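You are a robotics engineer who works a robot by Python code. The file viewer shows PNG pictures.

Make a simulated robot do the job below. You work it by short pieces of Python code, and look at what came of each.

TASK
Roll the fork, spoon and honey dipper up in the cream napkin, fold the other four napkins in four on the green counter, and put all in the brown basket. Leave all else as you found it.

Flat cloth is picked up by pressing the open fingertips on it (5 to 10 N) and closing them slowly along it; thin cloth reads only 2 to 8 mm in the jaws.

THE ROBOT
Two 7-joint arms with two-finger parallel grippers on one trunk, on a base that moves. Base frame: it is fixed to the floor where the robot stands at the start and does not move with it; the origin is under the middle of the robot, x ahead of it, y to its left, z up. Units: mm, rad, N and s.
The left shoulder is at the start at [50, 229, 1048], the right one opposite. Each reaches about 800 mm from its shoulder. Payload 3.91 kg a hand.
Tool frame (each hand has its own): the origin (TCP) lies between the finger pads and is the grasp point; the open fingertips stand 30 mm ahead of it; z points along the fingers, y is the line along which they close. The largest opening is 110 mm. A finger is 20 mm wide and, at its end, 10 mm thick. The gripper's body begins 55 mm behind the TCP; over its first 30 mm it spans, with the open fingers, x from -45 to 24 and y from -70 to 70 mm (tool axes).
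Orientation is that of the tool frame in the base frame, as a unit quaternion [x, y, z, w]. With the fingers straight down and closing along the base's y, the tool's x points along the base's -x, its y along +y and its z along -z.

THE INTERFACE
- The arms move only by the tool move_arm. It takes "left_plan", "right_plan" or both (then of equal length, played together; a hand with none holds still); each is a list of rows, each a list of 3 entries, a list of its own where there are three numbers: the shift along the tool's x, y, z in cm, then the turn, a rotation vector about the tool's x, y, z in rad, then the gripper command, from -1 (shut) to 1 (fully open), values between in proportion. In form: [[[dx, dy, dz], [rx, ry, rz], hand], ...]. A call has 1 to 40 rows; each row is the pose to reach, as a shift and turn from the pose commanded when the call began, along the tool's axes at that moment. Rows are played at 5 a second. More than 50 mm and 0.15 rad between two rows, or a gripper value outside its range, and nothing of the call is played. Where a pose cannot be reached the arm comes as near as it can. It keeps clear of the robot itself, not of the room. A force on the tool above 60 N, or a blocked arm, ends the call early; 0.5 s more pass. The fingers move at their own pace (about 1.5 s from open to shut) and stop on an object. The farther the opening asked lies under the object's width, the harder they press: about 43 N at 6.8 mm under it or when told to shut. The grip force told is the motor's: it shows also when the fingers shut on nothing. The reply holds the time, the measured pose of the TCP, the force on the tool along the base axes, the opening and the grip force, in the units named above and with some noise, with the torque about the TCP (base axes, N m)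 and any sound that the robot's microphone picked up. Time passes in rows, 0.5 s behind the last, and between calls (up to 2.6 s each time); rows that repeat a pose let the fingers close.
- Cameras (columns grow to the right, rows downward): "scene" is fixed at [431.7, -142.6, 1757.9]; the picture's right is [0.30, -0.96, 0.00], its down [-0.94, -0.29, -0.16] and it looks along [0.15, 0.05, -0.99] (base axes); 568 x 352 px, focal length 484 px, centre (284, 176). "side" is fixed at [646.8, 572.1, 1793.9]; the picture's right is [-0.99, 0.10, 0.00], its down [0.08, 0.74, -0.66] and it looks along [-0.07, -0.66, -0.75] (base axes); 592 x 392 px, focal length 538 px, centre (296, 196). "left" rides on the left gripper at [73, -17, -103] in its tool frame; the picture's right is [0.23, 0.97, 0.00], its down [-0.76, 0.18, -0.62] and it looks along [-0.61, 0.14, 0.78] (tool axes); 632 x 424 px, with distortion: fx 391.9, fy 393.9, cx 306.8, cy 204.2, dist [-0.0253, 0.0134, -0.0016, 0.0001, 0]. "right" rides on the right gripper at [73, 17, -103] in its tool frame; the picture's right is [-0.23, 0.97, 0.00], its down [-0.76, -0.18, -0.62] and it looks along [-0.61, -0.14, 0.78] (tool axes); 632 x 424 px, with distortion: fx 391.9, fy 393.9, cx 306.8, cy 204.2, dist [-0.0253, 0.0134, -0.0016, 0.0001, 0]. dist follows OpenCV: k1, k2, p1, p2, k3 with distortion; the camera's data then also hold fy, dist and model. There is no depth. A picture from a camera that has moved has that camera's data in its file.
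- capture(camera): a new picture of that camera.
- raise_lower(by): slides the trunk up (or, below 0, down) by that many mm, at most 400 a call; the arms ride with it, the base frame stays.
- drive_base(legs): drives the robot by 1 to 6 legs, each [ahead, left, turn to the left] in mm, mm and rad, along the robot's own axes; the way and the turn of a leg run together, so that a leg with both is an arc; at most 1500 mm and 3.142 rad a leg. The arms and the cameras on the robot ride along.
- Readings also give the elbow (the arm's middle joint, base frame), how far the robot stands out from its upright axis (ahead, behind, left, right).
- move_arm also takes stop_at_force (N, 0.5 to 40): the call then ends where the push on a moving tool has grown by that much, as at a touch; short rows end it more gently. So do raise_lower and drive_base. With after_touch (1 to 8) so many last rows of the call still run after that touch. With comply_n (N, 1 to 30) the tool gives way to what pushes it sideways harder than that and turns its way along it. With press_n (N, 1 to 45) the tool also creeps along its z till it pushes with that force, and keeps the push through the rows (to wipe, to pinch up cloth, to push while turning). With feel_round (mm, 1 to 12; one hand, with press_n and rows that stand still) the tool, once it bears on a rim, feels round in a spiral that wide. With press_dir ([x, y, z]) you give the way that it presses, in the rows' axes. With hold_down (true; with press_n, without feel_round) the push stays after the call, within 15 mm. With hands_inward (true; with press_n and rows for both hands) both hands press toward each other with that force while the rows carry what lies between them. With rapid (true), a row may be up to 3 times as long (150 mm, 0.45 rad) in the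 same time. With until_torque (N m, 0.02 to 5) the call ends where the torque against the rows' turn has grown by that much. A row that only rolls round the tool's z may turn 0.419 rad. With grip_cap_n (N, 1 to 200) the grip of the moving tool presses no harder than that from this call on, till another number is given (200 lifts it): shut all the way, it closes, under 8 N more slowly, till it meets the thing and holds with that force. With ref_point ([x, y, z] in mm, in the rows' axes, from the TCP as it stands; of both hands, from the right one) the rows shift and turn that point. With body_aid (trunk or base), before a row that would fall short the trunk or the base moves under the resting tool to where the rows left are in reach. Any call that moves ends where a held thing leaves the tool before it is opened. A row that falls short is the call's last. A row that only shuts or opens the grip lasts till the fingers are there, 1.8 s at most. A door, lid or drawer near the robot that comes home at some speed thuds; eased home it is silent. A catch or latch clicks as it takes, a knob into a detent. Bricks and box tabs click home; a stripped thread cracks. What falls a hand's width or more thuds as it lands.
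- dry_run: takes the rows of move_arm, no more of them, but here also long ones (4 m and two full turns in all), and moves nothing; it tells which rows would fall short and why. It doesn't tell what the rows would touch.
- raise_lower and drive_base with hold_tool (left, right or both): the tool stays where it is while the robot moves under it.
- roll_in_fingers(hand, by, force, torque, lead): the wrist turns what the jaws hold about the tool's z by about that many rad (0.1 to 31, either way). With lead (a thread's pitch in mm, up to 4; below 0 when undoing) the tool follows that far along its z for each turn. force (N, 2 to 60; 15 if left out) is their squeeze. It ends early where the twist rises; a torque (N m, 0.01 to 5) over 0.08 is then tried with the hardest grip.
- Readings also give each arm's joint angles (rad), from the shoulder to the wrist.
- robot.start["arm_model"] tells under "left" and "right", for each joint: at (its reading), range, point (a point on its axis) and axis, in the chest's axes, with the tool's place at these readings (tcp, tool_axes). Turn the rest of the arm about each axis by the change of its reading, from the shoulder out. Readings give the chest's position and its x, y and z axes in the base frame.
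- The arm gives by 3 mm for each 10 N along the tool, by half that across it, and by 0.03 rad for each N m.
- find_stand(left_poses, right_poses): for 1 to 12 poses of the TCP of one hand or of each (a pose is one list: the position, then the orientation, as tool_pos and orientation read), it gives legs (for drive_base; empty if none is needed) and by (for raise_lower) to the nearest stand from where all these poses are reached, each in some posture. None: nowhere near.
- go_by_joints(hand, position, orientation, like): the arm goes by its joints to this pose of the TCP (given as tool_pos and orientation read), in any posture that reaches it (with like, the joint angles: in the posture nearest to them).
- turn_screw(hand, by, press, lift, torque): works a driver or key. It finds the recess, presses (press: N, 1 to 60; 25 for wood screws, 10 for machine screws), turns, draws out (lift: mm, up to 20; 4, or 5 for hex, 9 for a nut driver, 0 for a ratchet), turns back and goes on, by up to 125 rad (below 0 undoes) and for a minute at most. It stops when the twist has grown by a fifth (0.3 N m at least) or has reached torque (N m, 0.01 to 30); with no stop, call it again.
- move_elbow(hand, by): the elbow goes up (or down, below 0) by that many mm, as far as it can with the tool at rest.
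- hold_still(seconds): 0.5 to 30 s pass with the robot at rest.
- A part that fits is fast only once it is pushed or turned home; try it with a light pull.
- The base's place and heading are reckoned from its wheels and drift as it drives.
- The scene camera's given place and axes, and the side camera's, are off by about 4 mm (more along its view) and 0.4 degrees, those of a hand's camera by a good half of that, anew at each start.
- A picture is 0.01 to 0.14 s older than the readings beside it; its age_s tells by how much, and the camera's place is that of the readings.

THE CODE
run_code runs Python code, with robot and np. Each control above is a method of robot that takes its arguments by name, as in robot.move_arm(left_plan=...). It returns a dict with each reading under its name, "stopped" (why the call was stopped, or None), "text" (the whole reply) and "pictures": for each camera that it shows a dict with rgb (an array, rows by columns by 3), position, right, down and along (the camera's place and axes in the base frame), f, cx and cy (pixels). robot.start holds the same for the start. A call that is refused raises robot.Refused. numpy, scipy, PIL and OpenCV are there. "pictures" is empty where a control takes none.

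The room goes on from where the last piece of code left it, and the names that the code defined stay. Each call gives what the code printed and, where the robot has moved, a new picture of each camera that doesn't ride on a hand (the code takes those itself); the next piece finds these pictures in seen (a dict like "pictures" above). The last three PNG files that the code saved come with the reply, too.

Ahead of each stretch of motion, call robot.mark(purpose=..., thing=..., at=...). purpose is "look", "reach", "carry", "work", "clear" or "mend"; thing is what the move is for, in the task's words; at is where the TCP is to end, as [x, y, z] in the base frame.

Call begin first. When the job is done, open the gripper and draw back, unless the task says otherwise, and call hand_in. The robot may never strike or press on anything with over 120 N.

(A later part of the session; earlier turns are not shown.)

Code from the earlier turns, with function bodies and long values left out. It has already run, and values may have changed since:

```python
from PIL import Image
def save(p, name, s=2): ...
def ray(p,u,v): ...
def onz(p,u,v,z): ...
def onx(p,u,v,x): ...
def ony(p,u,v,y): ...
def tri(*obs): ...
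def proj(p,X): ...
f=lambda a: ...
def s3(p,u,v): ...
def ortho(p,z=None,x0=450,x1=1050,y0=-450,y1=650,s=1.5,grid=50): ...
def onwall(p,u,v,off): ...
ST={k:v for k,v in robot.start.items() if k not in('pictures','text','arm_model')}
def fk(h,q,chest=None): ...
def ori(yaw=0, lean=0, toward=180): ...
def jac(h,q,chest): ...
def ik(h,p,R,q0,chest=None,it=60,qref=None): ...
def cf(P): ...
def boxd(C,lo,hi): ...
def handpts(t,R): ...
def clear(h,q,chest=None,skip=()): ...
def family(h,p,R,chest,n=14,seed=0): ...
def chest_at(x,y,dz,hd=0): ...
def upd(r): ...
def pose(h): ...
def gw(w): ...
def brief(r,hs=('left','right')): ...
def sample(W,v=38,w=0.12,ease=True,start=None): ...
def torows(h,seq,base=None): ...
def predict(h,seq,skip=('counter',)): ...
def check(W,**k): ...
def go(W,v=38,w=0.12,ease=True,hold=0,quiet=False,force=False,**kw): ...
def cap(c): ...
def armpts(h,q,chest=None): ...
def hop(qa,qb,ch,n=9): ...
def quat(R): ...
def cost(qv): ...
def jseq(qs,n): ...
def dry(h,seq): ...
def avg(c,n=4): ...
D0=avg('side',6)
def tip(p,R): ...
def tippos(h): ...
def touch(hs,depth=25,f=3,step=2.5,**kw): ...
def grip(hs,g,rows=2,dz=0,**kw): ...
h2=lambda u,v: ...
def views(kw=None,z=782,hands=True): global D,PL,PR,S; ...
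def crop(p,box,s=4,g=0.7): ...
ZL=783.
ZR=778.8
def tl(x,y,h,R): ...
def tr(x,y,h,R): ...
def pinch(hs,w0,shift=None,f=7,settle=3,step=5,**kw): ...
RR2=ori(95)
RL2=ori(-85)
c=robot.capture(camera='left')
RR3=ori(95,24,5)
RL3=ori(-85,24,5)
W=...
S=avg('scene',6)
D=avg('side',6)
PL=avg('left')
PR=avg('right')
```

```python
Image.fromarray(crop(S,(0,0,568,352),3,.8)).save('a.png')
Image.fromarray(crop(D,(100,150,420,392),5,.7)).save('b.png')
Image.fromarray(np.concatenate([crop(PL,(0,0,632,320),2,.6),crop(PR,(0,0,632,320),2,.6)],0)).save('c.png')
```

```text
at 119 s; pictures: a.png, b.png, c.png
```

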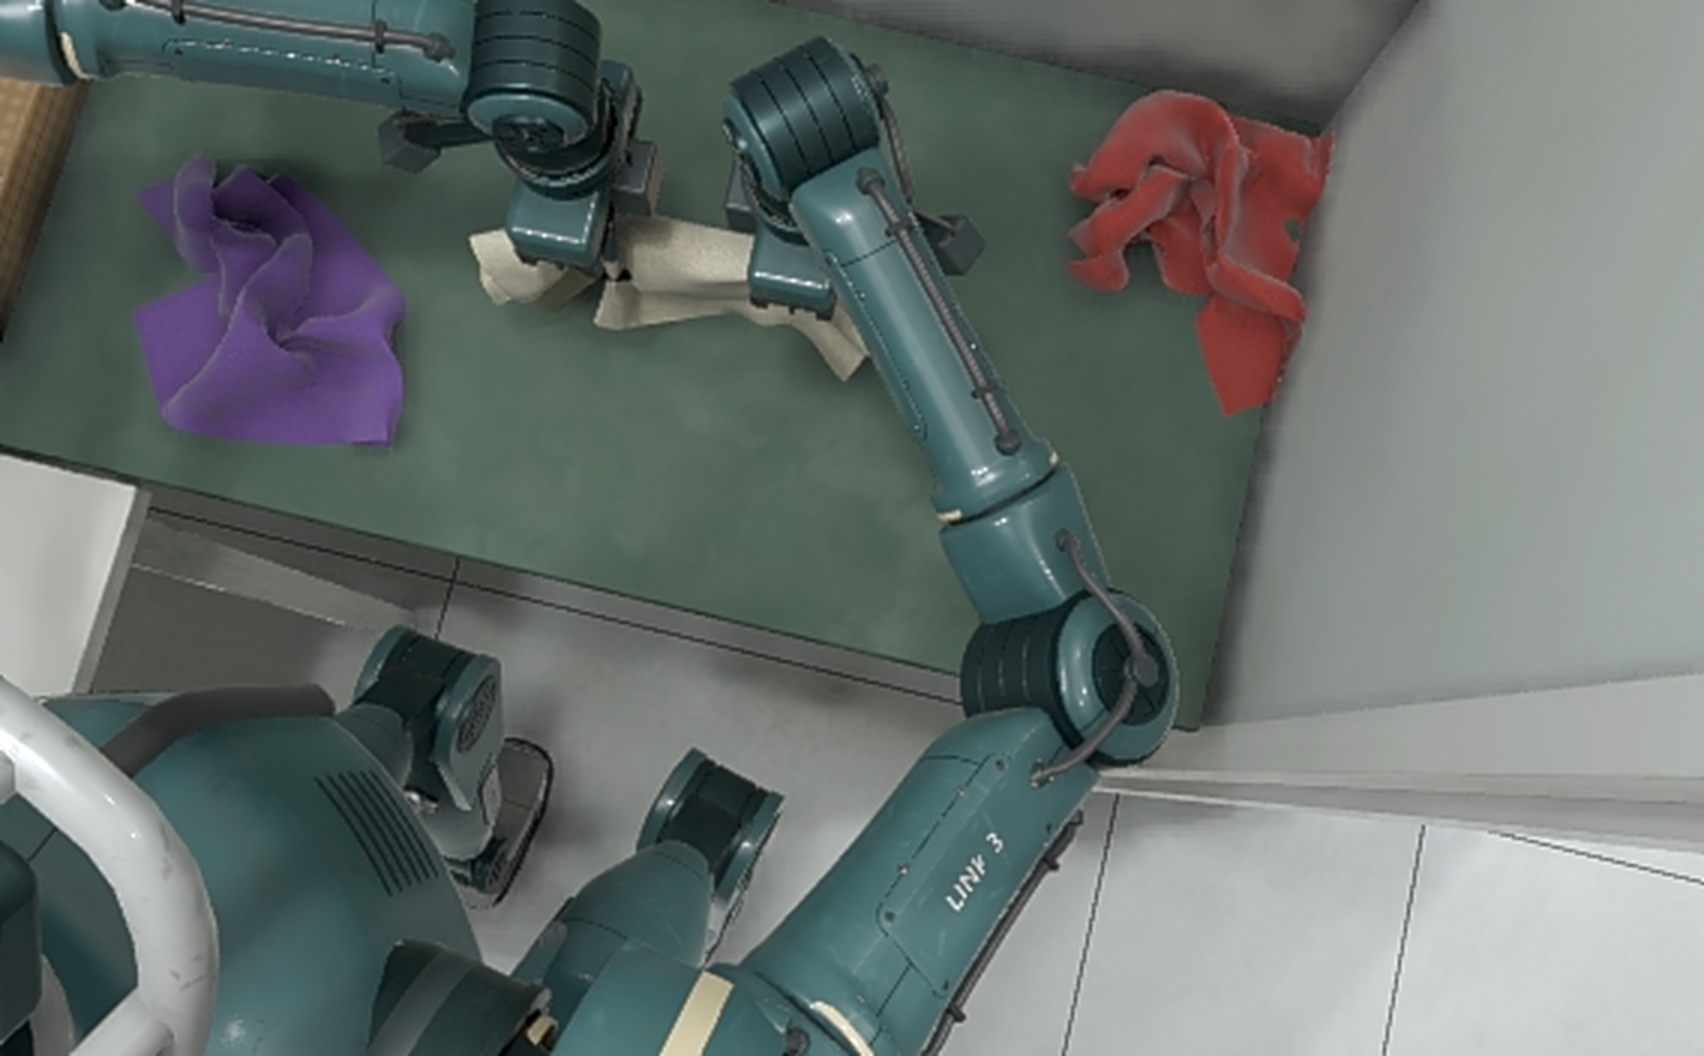

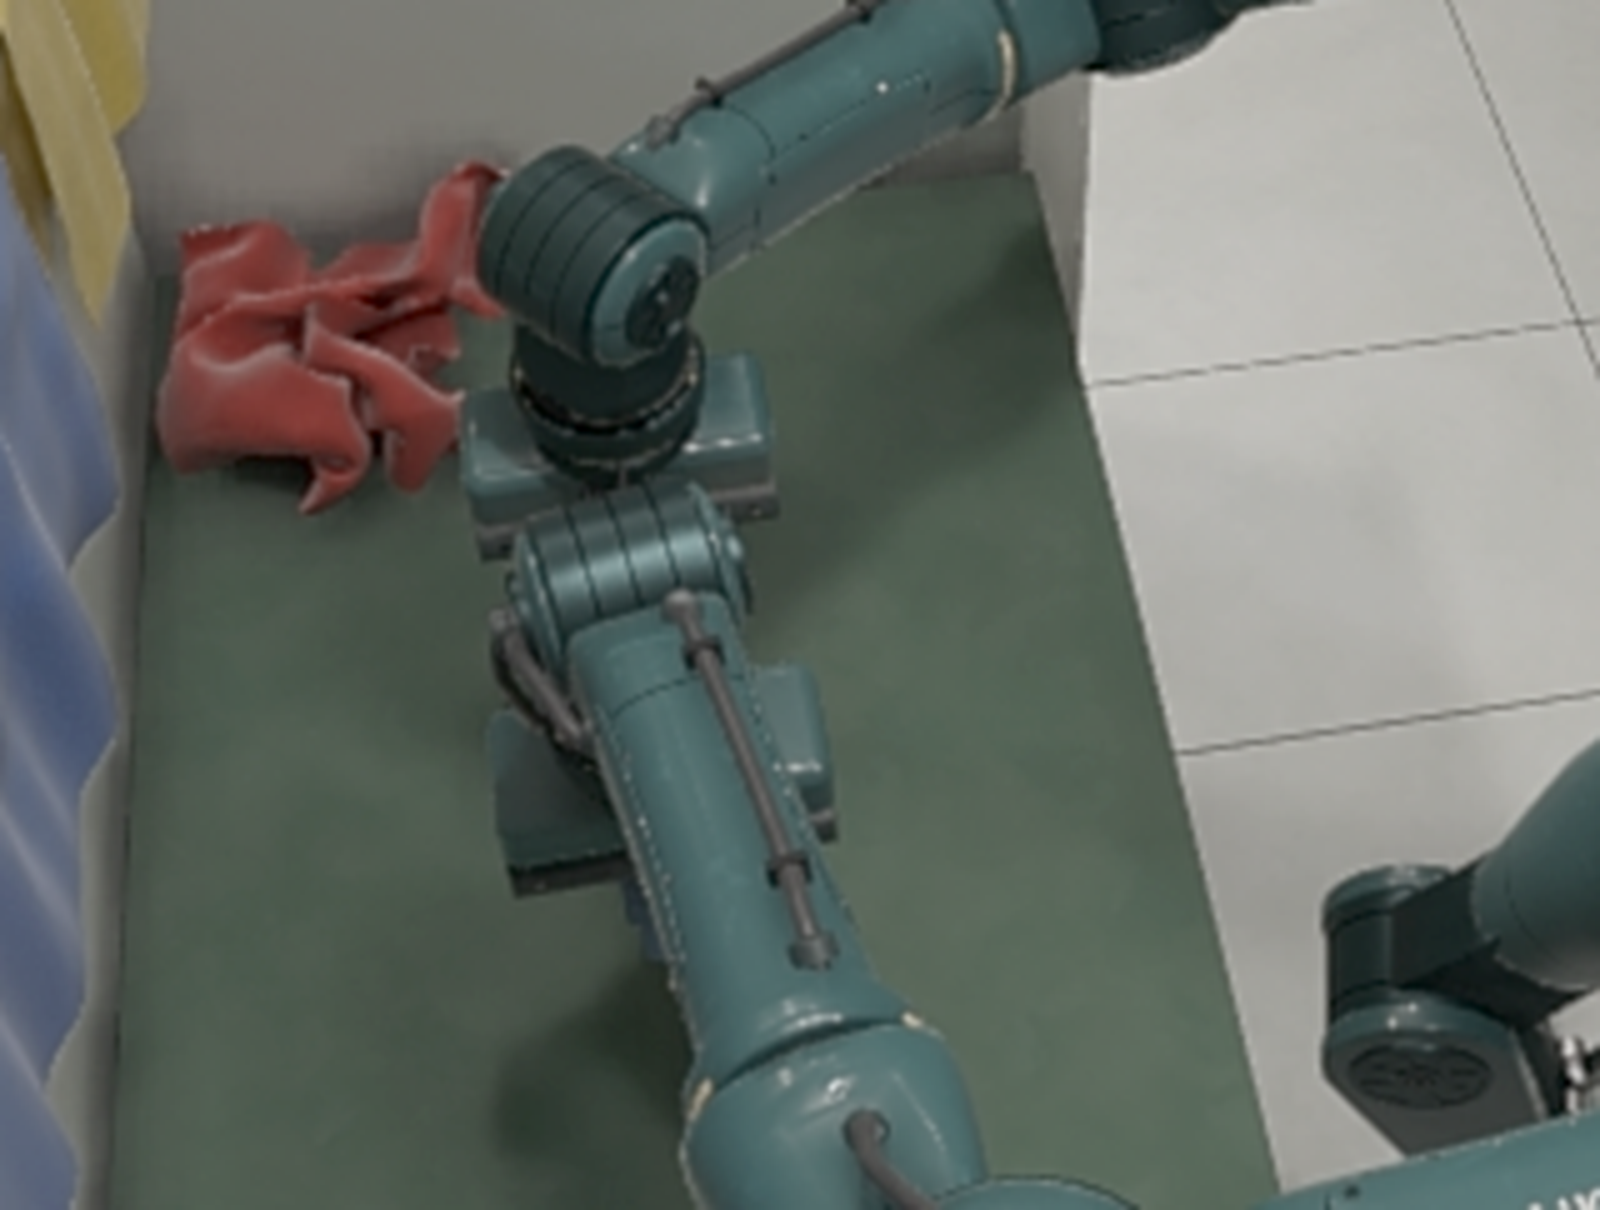

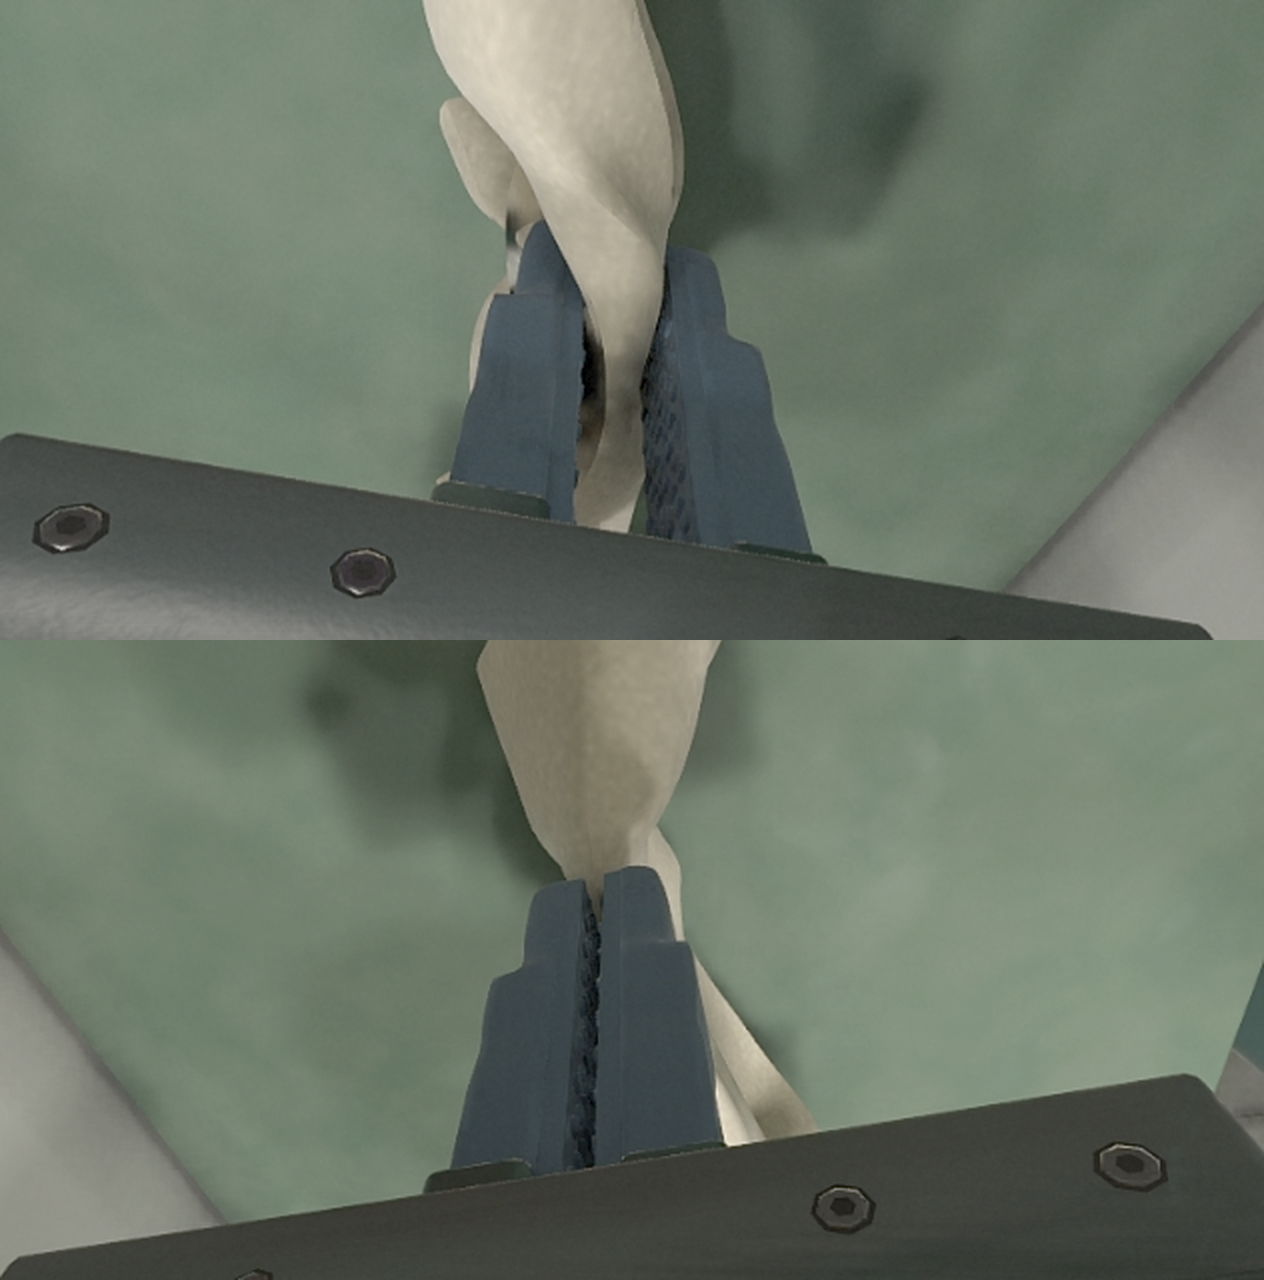

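```python
robot.mark(purpose='work',thing='cream napkin',at=tr(640,-35,70,RR2)[0].tolist())
W={'right':[tr(680,-35,92,RR2),tr(640,-35,70,RR2)],'left':[tl(670,99.5,86,RL2),tl(630,99.5,62,RL2)]}
r=go(W,v=11)
views(z=800)
```

```text
t 120.8 stopped None
  right [639.9 -35.5 878.8] z [ 0.  0. -1.] F [-0.1, 0.2, 0.2] open 2.2 gf 13.6 el [ 459. -271. 1018.] q [ 0.9   0.48 -1.11  1.77  1.   -1.77 -0.68] (34, 'frame', 'upper')
  left [629.8  99.1 874.8] z [ 0. -0. -1.] F [0.4, -0.3, -0.6] open 13.0 gf 9.6 el [ 609.  388. 1148.] q [ 1.45  0.35 -1.83  1.76  1.4  -1.3   0.09] (201, 'rail', 'upper')
  * left joints allow a turn about the tool's z of [2.967, -2.967]
  * right joints allow a turn about the tool's z of [3.84, -2.443]
at 121 s; pictures: scene, side, a.png, b.png
```

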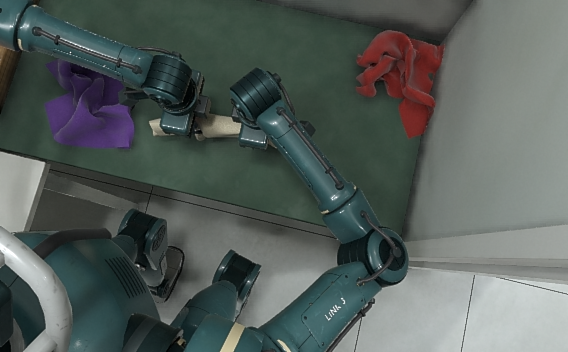

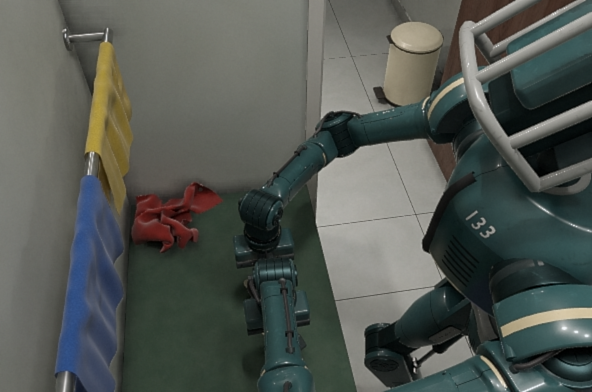

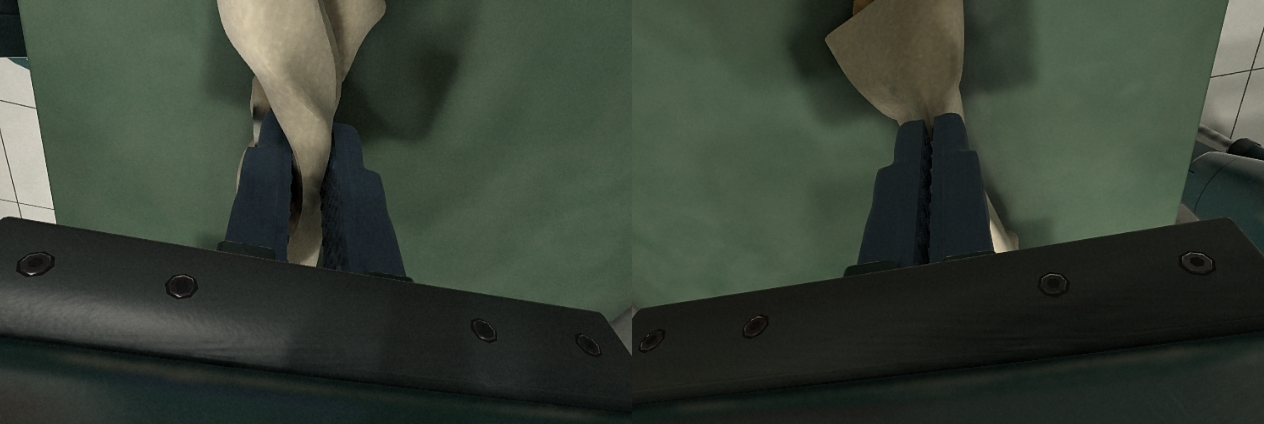

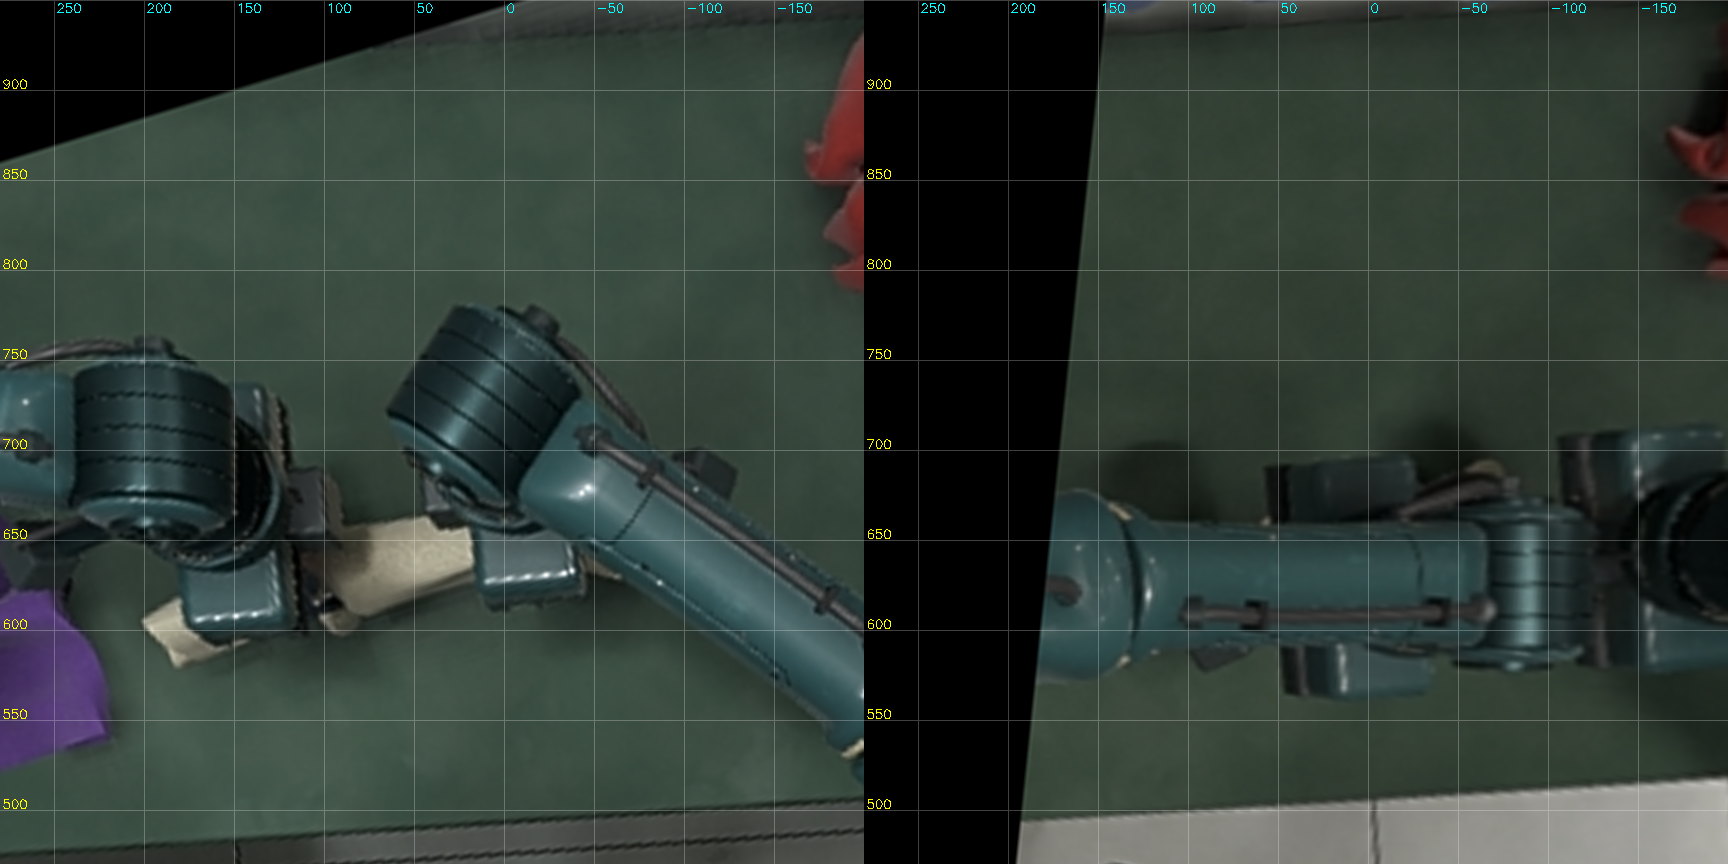

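```python
robot.mark(purpose='work',thing='cream napkin',at=tr(622,-40,14,RR3)[0].tolist())
W={'right':[tr(624,-39,44,ori(95,10,5)),tr(620,-41,30,RR3)],'left':[tl(614,99.5,40,ori(-85,10,5)),tl(610,99.5,27,RL3)]}
r=go(W,v=10)
r=go({'right':[tr(622,-41,12,RR3)],'left':[tl(612,99.5,9,RL3)]},v=3,stop_at_force=3)
print(tippos('left')-[0,0,ZL],tippos('right')-[0,0,ZR])
views(z=790)
```

```text
t 122.6 stopped None
  right [632.1 -38.8 836.9] z [-0.41 -0.03 -0.91] F [0.1, -0.6, 1.1] open 2.2 gf 13.7 el [ 494. -240. 1041.] q [ 1.04  0.36 -1.33  1.35  1.37 -1.81 -0.81] (61, 'frame', 'upper')
  left [622.4 100.6 837.7] z [-0.4  -0.04 -0.91] F [1.0, -0.3, -0.6] open 12.7 gf 8.6 el [ 601.  377. 1102.] q [ 1.29  0.32 -1.74  1.42  1.75 -1.38 -0.3 ] (188, 'back', 'fore')
  * left joints allow a turn about the tool's z of [2.618, -3.665]
  * right joints allow a turn about the tool's z of [3.84, -2.094]
t 124.2 stopped stopped in row 5 (left hand): the force on the tool changed by as much as was asked; the commanded pose now lies on the row's line, as far along as the tool got
  right [632.7 -40.1 830.6] z [-0.41 -0.03 -0.91] F [-0.2, -0.1, 1.2] open 2.2 gf 13.8 el [ 493. -238. 1039.] q [ 1.03  0.35 -1.33  1.33  1.36 -1.8  -0.82] (63, 'frame', 'upper')
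  left [622.5 100.5 832.6] z [-0.4  -0.03 -0.91] F [0.5, -1.1, -0.5] open 12.7 gf 8.6 el [ 600.  375. 1099.] q [ 1.28  0.31 -1.75  1.41  1.75 -1.38 -0.3 ] (189, 'back', 'fore')
  * left joints allow a turn about the tool's z of [2.618, -3.316]
  * right joints allow a turn about the tool's z of [3.84, -2.094]
  * stopped in row 5 (left hand) the force on the tool changed by as much as was asked; the commanded pose now lies on the row's line, as far along as the tool got
[610.41101934  99.45893108  22.16329608] [620.4503625  -41.13954585  24.43458889]
at 124 s; pictures: scene, side, a.png, b.png
```

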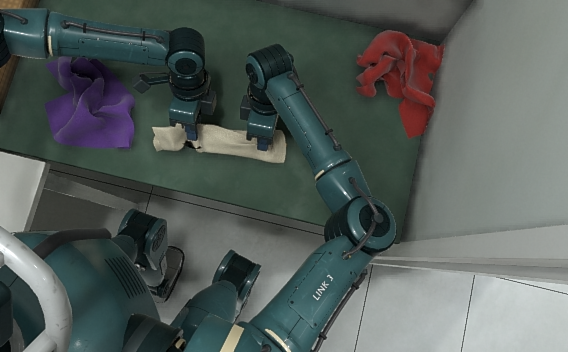

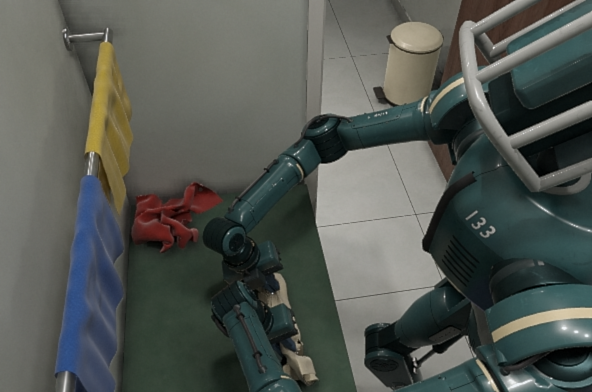

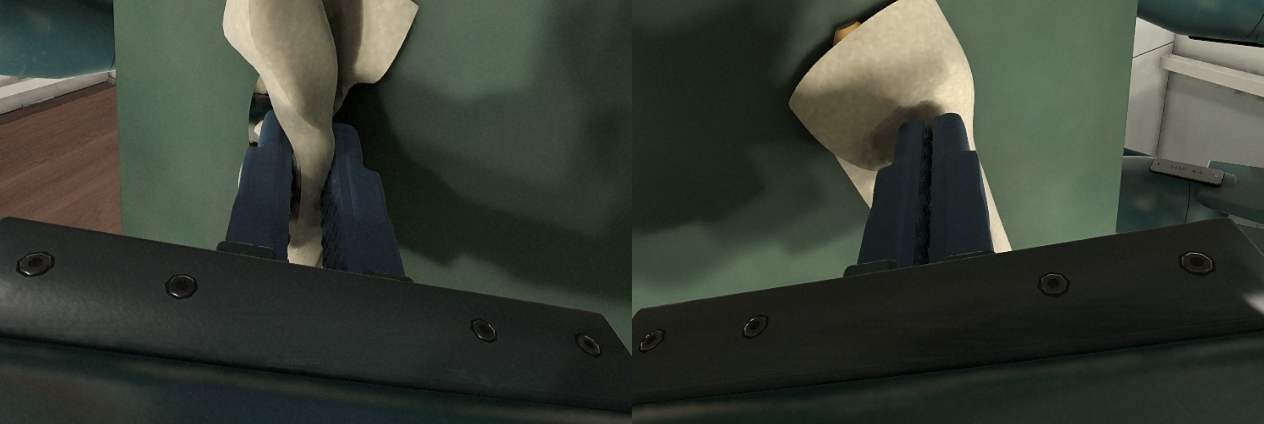

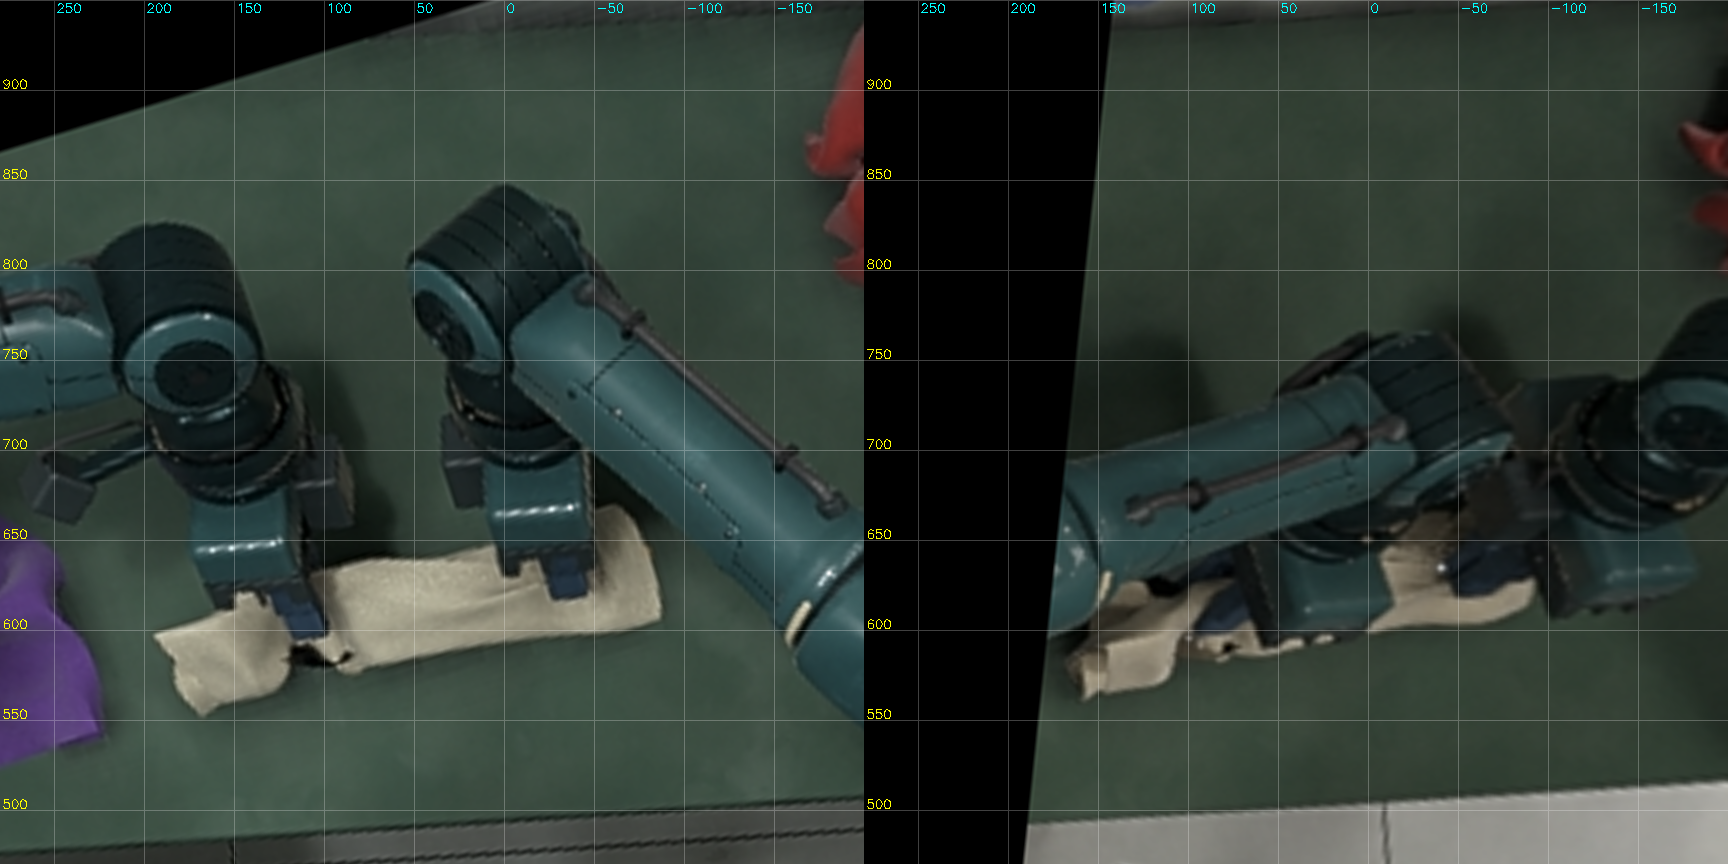

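```python
robot.mark(purpose='clear',thing='cream napkin',at=[720,-130,930])
r=grip(['left','right'],{'left':gw(34),'right':gw(22)},rows=2,grip_cap_n=200)
pl,Rl=pose('left');pr,Rr_=pose('right')
W={'left':[(pl-35*Rl[:,2],None,gw(40)),tl(690,130,110,ori(-82,10,5))+(gw(70),)],
   'right':[(pr-35*Rr_[:,2],None,gw(30)),tr(710,-120,100,ori(95,0,5))+(gw(46),)]}
check(W,v=[14,28]);r=go(W,v=[14,28])
views(z=795,kw=dict(x0=500,x1=780,y0=-140,y1=240,s=2.3,grid=25))
Image.fromarray(crop(S,(130,95,310,185),8)).save('c.png')
```

```text
t 125.1 stopped None
  left [622.7 100.5 832.2] z [-0.4  -0.03 -0.91] F [0.5, -0.3, -0.1] open 33.5 gf 0.2 el [ 600.  375. 1099.] q [ 1.28  0.31 -1.75  1.41  1.75 -1.38 -0.3 ] (189, 'back', 'fore')
  right [632.7 -40.2 830.6] z [-0.41 -0.04 -0.91] F [-0.2, -0.9, 0.5] open 22.0 gf 0.0 el [ 493. -239. 1039.] q [ 1.03  0.35 -1.33  1.33  1.35 -1.8  -0.82] (62, 'frame', 'upper')
  * left_mean force [0.5, -0.49, -0.21]
  * right_mean force [-0.15, -0.69, 0.63]
  * left joints allow a turn about the tool's z of [2.618, -3.316]
  * right joints allow a turn about the tool's z of [3.84, -2.094]
left 9 rows {'clear': (145, 'back', 'hand', 8), 'ikerr': np.float64(0.0), 'lim': np.float64(0.56), 'q': [1.49, 0.41, -1.71, 1.49, 1.68, -1.44, -0.24], 'el': [607.0, 404.0, 1163.0]}
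right 9 rows {'clear': (-3, 'frame', 'upper', 8), 'ikerr': np.float64(0.1), 'lim': np.float64(0.16), 'q': [1.15, 0.6, -1.23, 1.52, 1.22, -1.64, -0.93], 'el': [474.0, -306.0, 1085.0]}
dry: every row is in reach
t 127.9 stopped None
  left [695.8 131.3 922.4] z [-0.18 -0.02 -0.98] F [0.2, -0.3, 0.2] open 71.0 gf 0.0 el [ 607.  404. 1159.] q [ 1.48  0.41 -1.69  1.48  1.67 -1.46 -0.24] (143, 'back', 'hand')
  right [ 709.5 -119.2  909.8] z [ 0.  0. -1.] F [-0.1, 0.1, 0.3] open 45.0 gf 0.1 el [ 475. -309. 1094.] q [ 1.19  0.61 -1.29  1.52  1.25 -1.61 -0.92] (-6, 'frame', 'upper')
  * left joints allow a turn about the tool's z of [2.618, -3.316]
  * right joints allow a turn about the tool's z of [4.189, -2.094]
  * the right forearm leant on something, up to 6 N
at 128 s; pictures: scene, side, a.png, b.png, c.png
```

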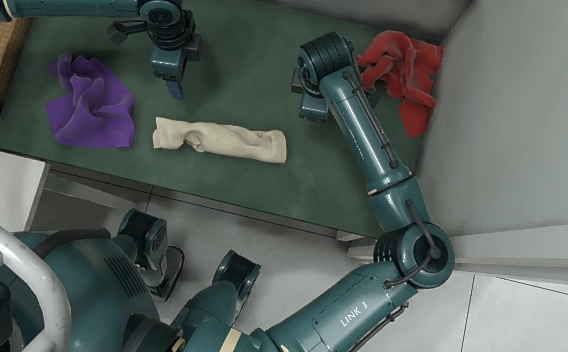

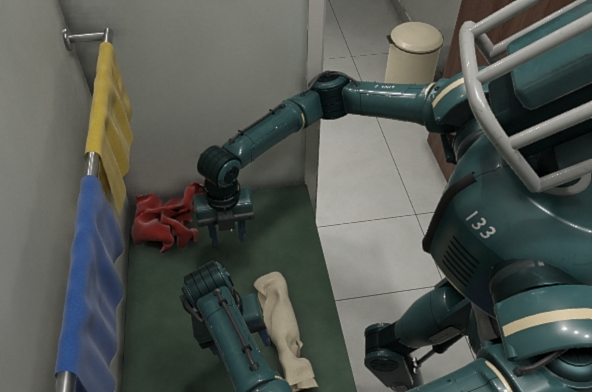

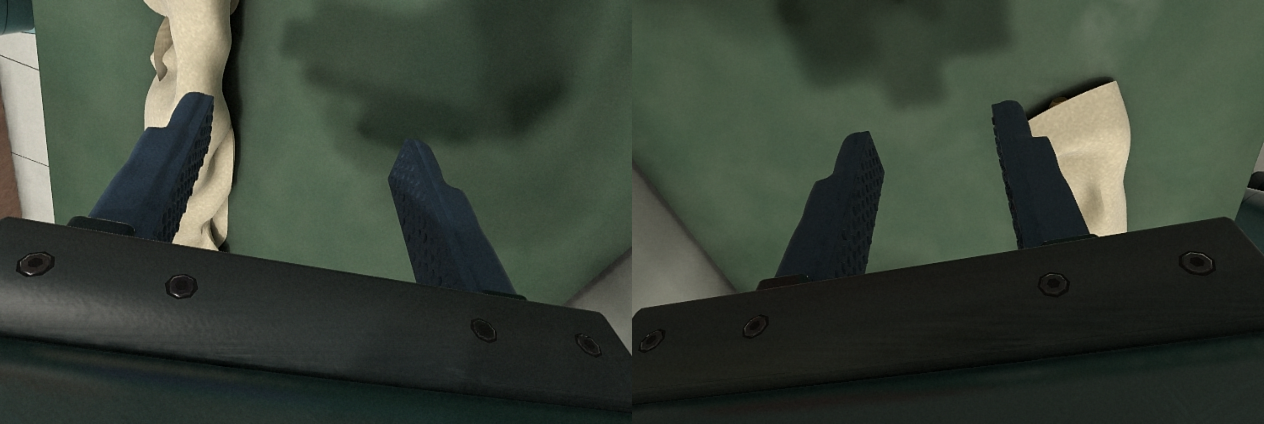

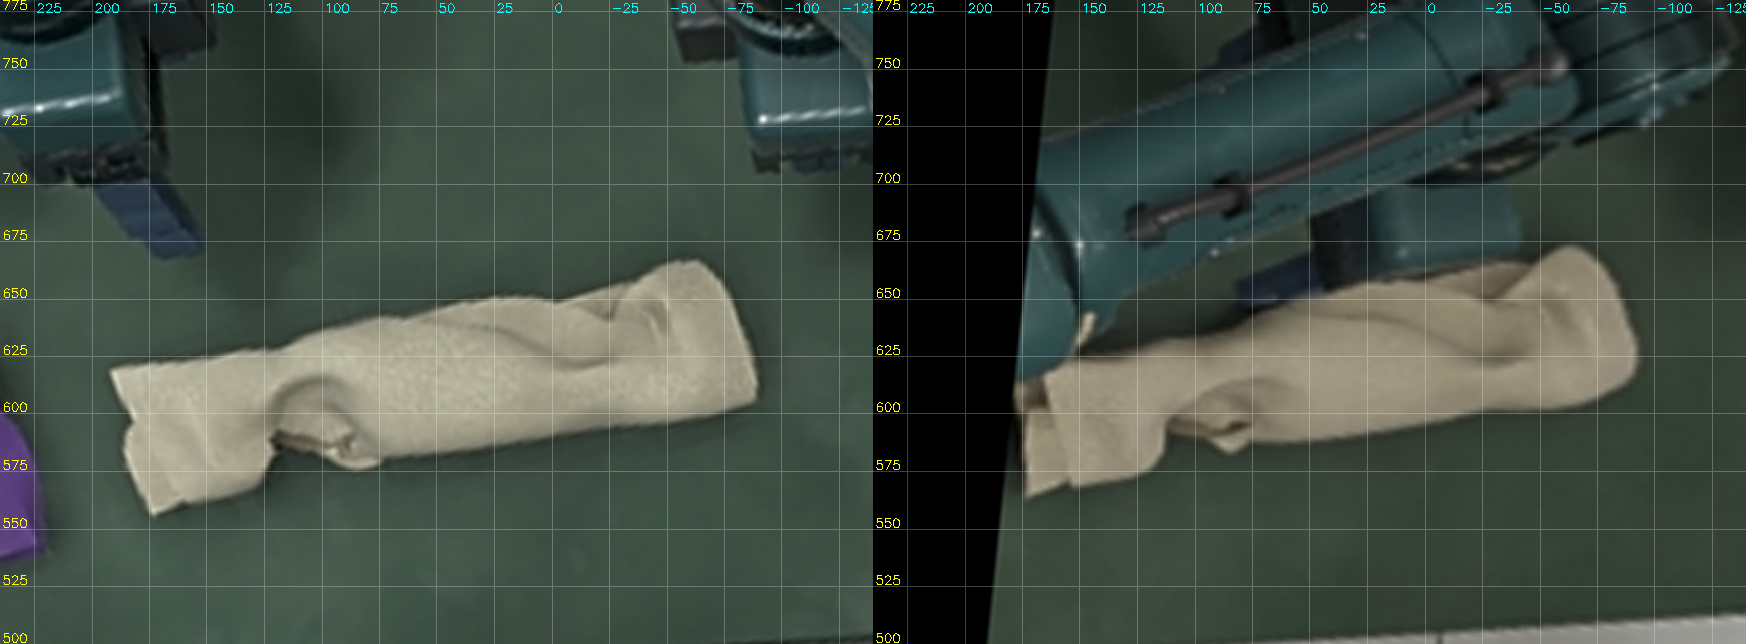

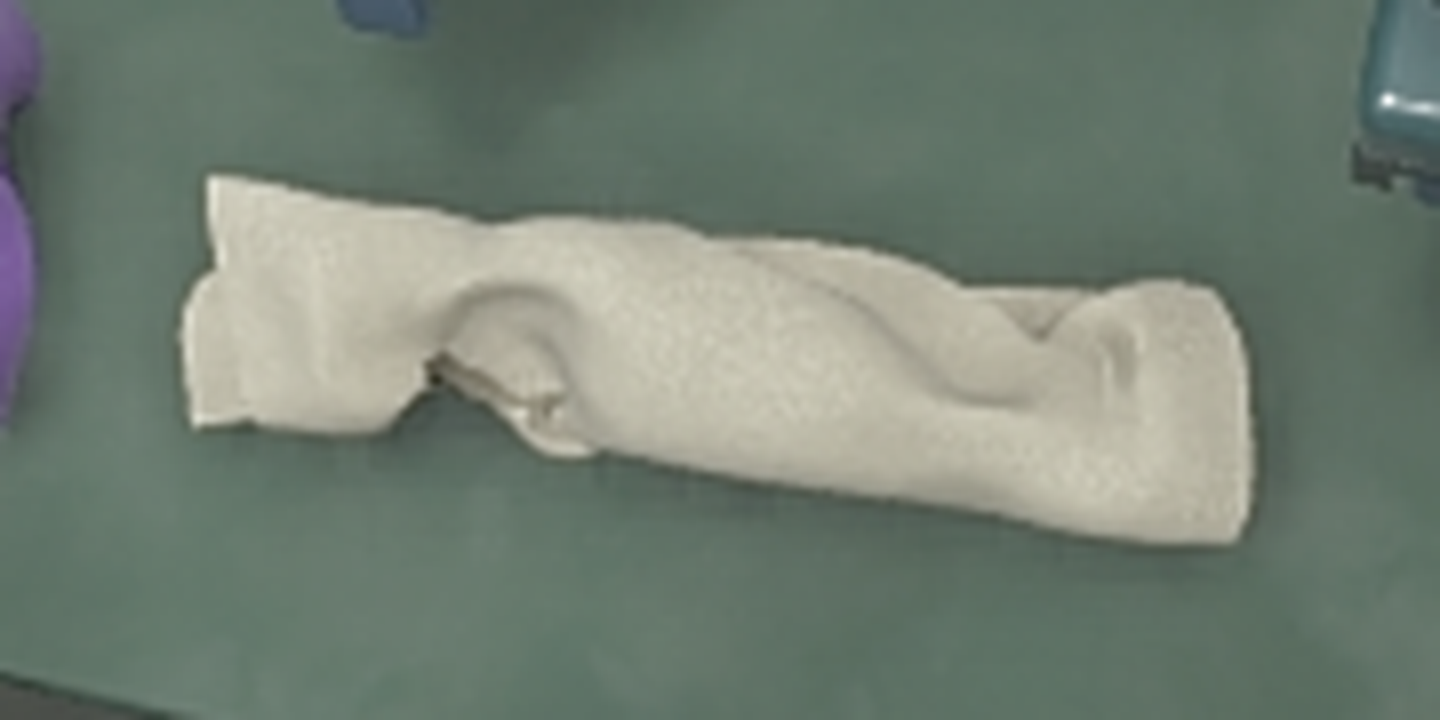

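```python
_go=go
def go(W,minclear=14,skip=('counter',),**k):
    S_=sample(W,k.get('v',38),k.get('w',0.12),k.get('ease',True))
    for h in S_:
        pr=predict(h,S_[h],skip);c0=clear(h,ST[h+'_joint angles'],skip=skip)[0]
        if pr['clear'][0]<min(minclear,c0-1): raise RuntimeError('clearance %s %s'%(h,pr))
    return _go(W,**k)
robot.mark(purpose='mend',thing='right elbow clear of the door frame',at=pose('right')[0].tolist())
r=upd(robot.move_elbow(hand='right',by=-75));brief(r,['right'])
for nm,(u,v),y in [('yel front corner',(120,213.7),20),('yel back',(108.7,198.7),20),('blue hem a',(123.5,250),90),('blue hem b',(123.3,295),170),('blue hem c',(116.3,352),260)]:
    print(nm,[ony(D0,u,v,yy).round() for yy in(y-20,y,y+20)])
Image.fromarray(crop(avg('side',6),(40,10,160,392),4,.8)).save('a.png')
```

```text
t 129.0 stopped None
  right [ 709.6 -119.7  908.7] z [ 0.  0. -1.] F [0.1, 0.1, 0.4] open 45.0 gf 0.0 el [ 462. -273. 1023.] q [ 0.9   0.47 -0.84  1.52  0.94 -1.86 -1.05] (32, 'frame', 'upper')
  * the right forearm leant on something, up to 7 N 
yel front corner [array([ 868.,    0., 1135.]), array([ 860.,   20., 1158.]), array([ 853.,   40., 1181.])]
yel back [array([ 876.,    0., 1172.]), array([ 868.,   20., 1194.]), array([ 860.,   40., 1215.])]
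blue hem a [array([ 856.,   70., 1132.]), array([ 848.,   90., 1158.]), array([ 839.,  110., 1184.])]
blue hem b [array([ 848.,  150., 1133.]), array([ 838.,  170., 1164.]), array([ 829.,  190., 1195.])]
blue hem c [array([ 845.,  240., 1141.]), array([ 833.,  260., 1180.]), array([ 821.,  280., 1219.])]
at 129 s; pictures: scene, side, a.png
```

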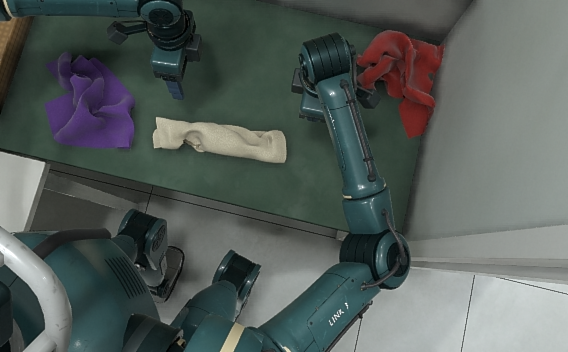

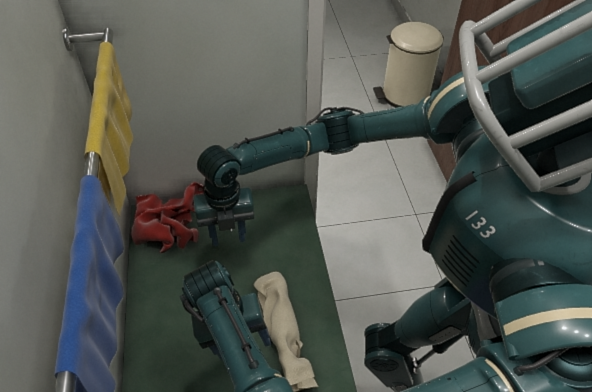

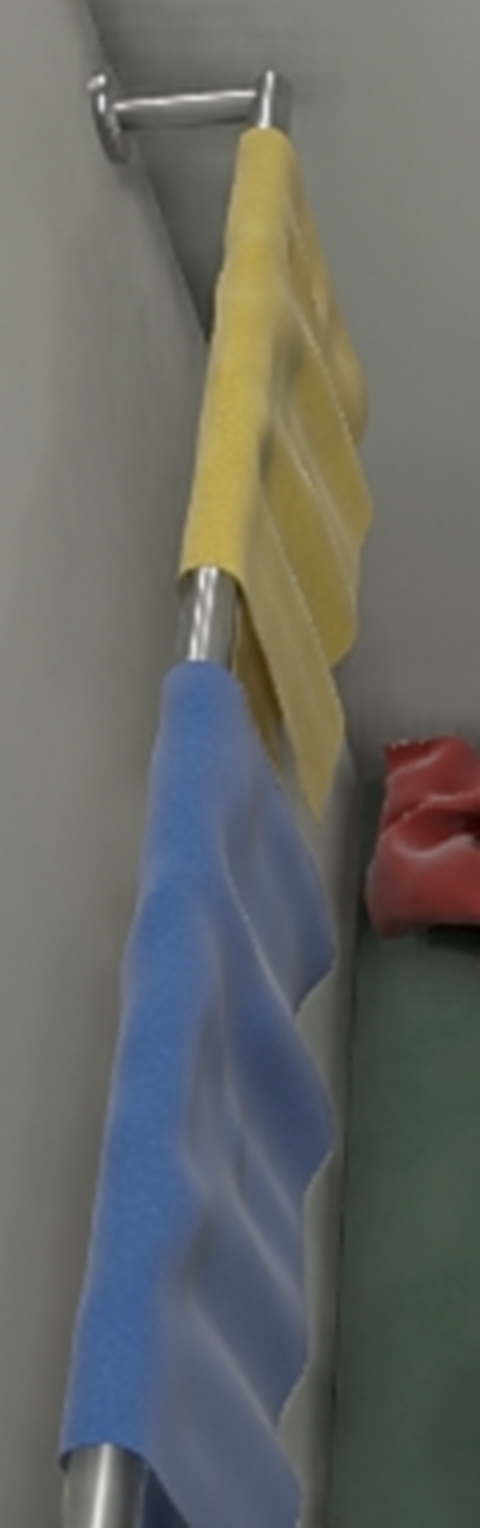

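```python
def oR(l,yaw=3): return ori(90+yaw,l,180+yaw)
def oL(l,yaw=3): return ori(-90+yaw,l,180+yaw)
for yr,yl in((3,3),(20,-15),(25,3)):
    W={'right':[(tip([740,-20,980],oR(45,yr)),oR(45,yr)),(tip([770,70,1110],oR(100,yr)),oR(100,yr)),(tip([850,80,1170],oR(138,yr)),oR(138,yr))],
       'left':[(tip([730,220,990],oL(45,yl)),oL(45,yl)),(tip([760,315,1110],oL(100,yl)),oL(100,yl)),(tip([840,315,1170],oL(138,yl)),oL(138,yl))]}
    print(yr,yl);S_=check(W)
    for h in S_:
        q=np.array(ST[h+'_joint angles'])
        for i,(p,R,g) in enumerate(S_[h]):
            q,e=ik(h,p,R,q)
            if i%5==4: print('   ',h,q.round(2),fk(h,q)[2][3].round())
```

```text
3 3
right 24 rows {'clear': (30, 'frame', 'upper', 1), 'ikerr': np.float64(0.0), 'lim': np.float64(0.16), 'q': [0.99, 0.08, -1.29, 1.2, -1.59, -1.14, 0.57], 'el': [509.0, -157.0, 1023.0]}
left 24 rows {'clear': (83, 'back', 'hand', 23), 'ikerr': np.float64(0.0), 'lim': np.float64(0.08), 'q': [1.59, 0.78, -2.21, 1.71, -0.99, -1.77, 0.72], 'el': [561.0, 512.0, 1182.0]}
dry: every row is in reach
    right [ 0.85  0.49 -0.85  1.87  0.7  -1.71 -0.84] [ 450. -276. 1012.]
    right [ 0.82  0.43 -0.96  2.08  0.25 -1.56 -0.64] [ 452. -260. 1001.]
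    right [ 0.81  0.32 -1.15  2.06 -0.41 -1.34 -0.45] [ 461. -225.  988.]
    right [ 0.84  0.24 -1.23  1.73 -1.13 -1.08  0.02] [ 473. -201.  990.]
    left [ 1.66  0.6  -1.81  1.95  1.23 -1.37  0.05] [ 588.  462. 1209.]
    left [ 1.76  0.79 -1.96  2.3   0.59 -1.48  0.28] [ 558.  513. 1224.]
    left [ 1.76  1.02 -2.18  2.43 -0.19 -1.57  0.36] [ 509.  569. 1210.]
    left [ 1.67  0.95 -2.25  2.15 -0.79 -1.7   0.53] [ 526.  554. 1194.]
20 -15
right 24 rows {'clear': (26, 'frame', 'upper', 3), 'ikerr': np.float64(0.7), 'lim': np.float64(0.02), 'q': [0.52, -0.38, -0.17, 1.24, -0.48, 0.6, -1.23], 'el': [421.0, -20.0, 949.0]}
left 24 rows {'clear': (75, 'back', 'hand', 23), 'ikerr': np.float64(0.0), 'lim': np.float64(0.08), 'q': [1.31, 0.97, -1.8, 1.7, -1.37, -1.39, 0.97], 'el': [517.0, 557.0, 1134.0]}
dry: every row is in reach
    right [ 0.83  0.53 -0.81  1.85  0.8  -1.65 -1.01] [ 442. -286. 1013.]
    right [ 0.76  0.53 -0.81  2.07  0.53 -1.35 -0.99] [ 427. -287.  998.]
    right [ 0.6   0.39 -0.84  2.12 -0.08 -0.94 -0.83] [ 410. -243.  954.]
    right [ 0.35 -0.04 -0.53  1.79 -0.92 -0.13 -0.55] [ 372. -110.  904.]
    left [ 1.63  0.66 -1.78  1.96  1.25 -1.29 -0.14] [ 581.  479. 1200.]
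    left [ 1.67  0.99 -1.87  2.33  0.58 -1.16 -0.1 ] [ 519.  561. 1201.]
    left [ 1.5   1.36 -1.88  2.43 -0.32 -0.95  0.2 ] [ 424.  623. 1177.]
    left [ 1.34  1.23 -1.86  2.14 -1.12 -1.18  0.72] [ 456.  606. 1156.]
25 3
right 24 rows {'clear': (26, 'frame', 'upper', 2), 'ikerr': np.float64(0.1), 'lim': np.float64(0.06), 'q': [0.54, -0.34, -0.18, 1.24, -0.51, 0.62, -1.1], 'el': [426.0, -33.0, 948.0]}
left 24 rows {'clear': (83, 'back', 'hand', 23), 'ikerr': np.float64(0.0), 'lim': np.float64(0.08), 'q': [1.59, 0.78, -2.21, 1.71, -0.99, -1.77, 0.72], 'el': [561.0, 512.0, 1182.0]}
dry: every row is in reach
    right [ 0.83  0.53 -0.8   1.85  0.82 -1.62 -1.06] [ 441. -289. 1013.]
    right [ 0.73  0.55 -0.78  2.07  0.59 -1.27 -1.09] [ 421. -291.  995.]
    right [ 0.55  0.39 -0.76  2.11  0.05 -0.82 -0.97] [ 400. -242.  947.]
    right [ 0.37 -0.   -0.52  1.77 -0.48 -0.05 -0.9 ] [ 378. -124.  906.]
    left [ 1.66  0.6  -1.81  1.95  1.23 -1.37  0.05] [ 588.  462. 1209.]
    left [ 1.76  0.79 -1.96  2.3   0.59 -1.48  0.28] [ 558.  513. 1224.]
    left [ 1.76  1.02 -2.18  2.43 -0.19 -1.57  0.36] [ 509.  569. 1210.]
    left [ 1.67  0.95 -2.25  2.15 -0.79 -1.7   0.53] [ 526.  554. 1194.]
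at 129 s; pictures: scene, side
```

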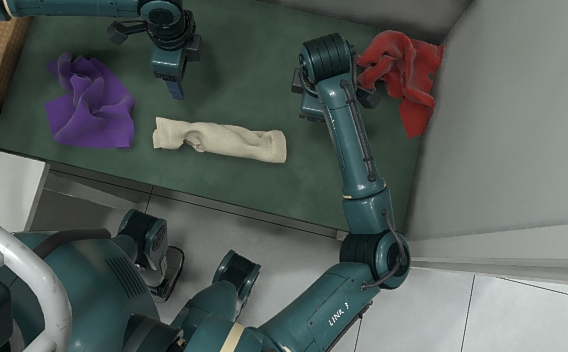

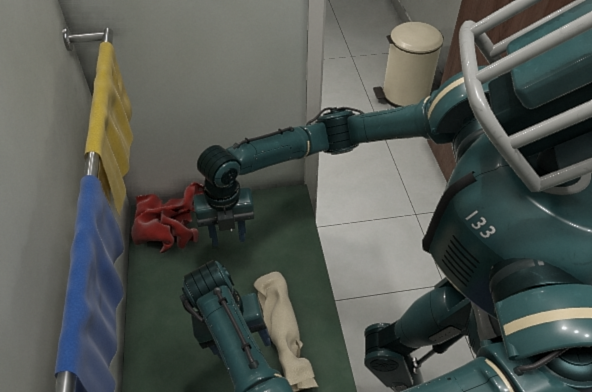

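```python
def T(x,y,z,R,g=None): return (tip([x,y,z],R),R,g)
robot.mark(purpose='reach',thing='blue napkin',at=T(780,55,1115,oR(112))[0].tolist())
W={'right':[T(750,-30,980,oR(45),gw(60)),T(785,55,1115,oR(112),gw(70))],
   'left':[T(760,220,985,oL(45),gw(70)),T(778,335,1115,oL(112))]}
check(W);r=go(W)
PL=avg('left');PR=avg('right')
Image.fromarray(np.rot90(crop(PL,(0,0,632,320),2,.75),1).copy()).save('a.png');Image.fromarray(np.rot90(crop(PR,(0,0,632,320),2,.75),-1).copy()).save('b.png')
```

```text
right 20 rows {'clear': (30, 'frame', 'upper', 1), 'ikerr': np.float64(0.0), 'lim': np.float64(0.16), 'q': [0.71, 0.29, -1.14, 1.84, -1.07, -1.02, -0.09], 'el': [443.0, -214.0, 966.0]}
left 20 rows {'clear': (145, 'back', 'hand', 0), 'ikerr': np.float64(0.0), 'lim': np.float64(0.2), 'q': [1.64, 1.04, -2.26, 2.2, -0.78, -1.64, 0.53], 'el': [506.0, 573.0, 1188.0]}
dry: every row is in reach
t 133.5 stopped None
  right [ 757.    53.5 1104.2] z [0.93 0.05 0.38] F [1.5, 2.9, -1.4] open 70.1 gf 0.1 el [ 447. -218.  971.] q [ 0.74  0.3  -1.17  1.84 -1.06 -1.04 -0.07] (89, 'frame', 'upper')
  left [ 750.4  332.5 1103.6] z [0.92 0.04 0.38] F [-4.7, 3.3, 0.1] open 71.0 gf 0.1 el [ 496.  580. 1169.] q [ 1.51  1.08 -2.11  2.2  -0.83 -1.58  0.48] (179, 'basket', 'hand')
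  * left joints allow a turn about the tool's z of [3.665, -2.618]
  * right joints allow a turn about the tool's z of [3.316, -4.014]
at 133 s; pictures: scene, side, a.png, b.png
```

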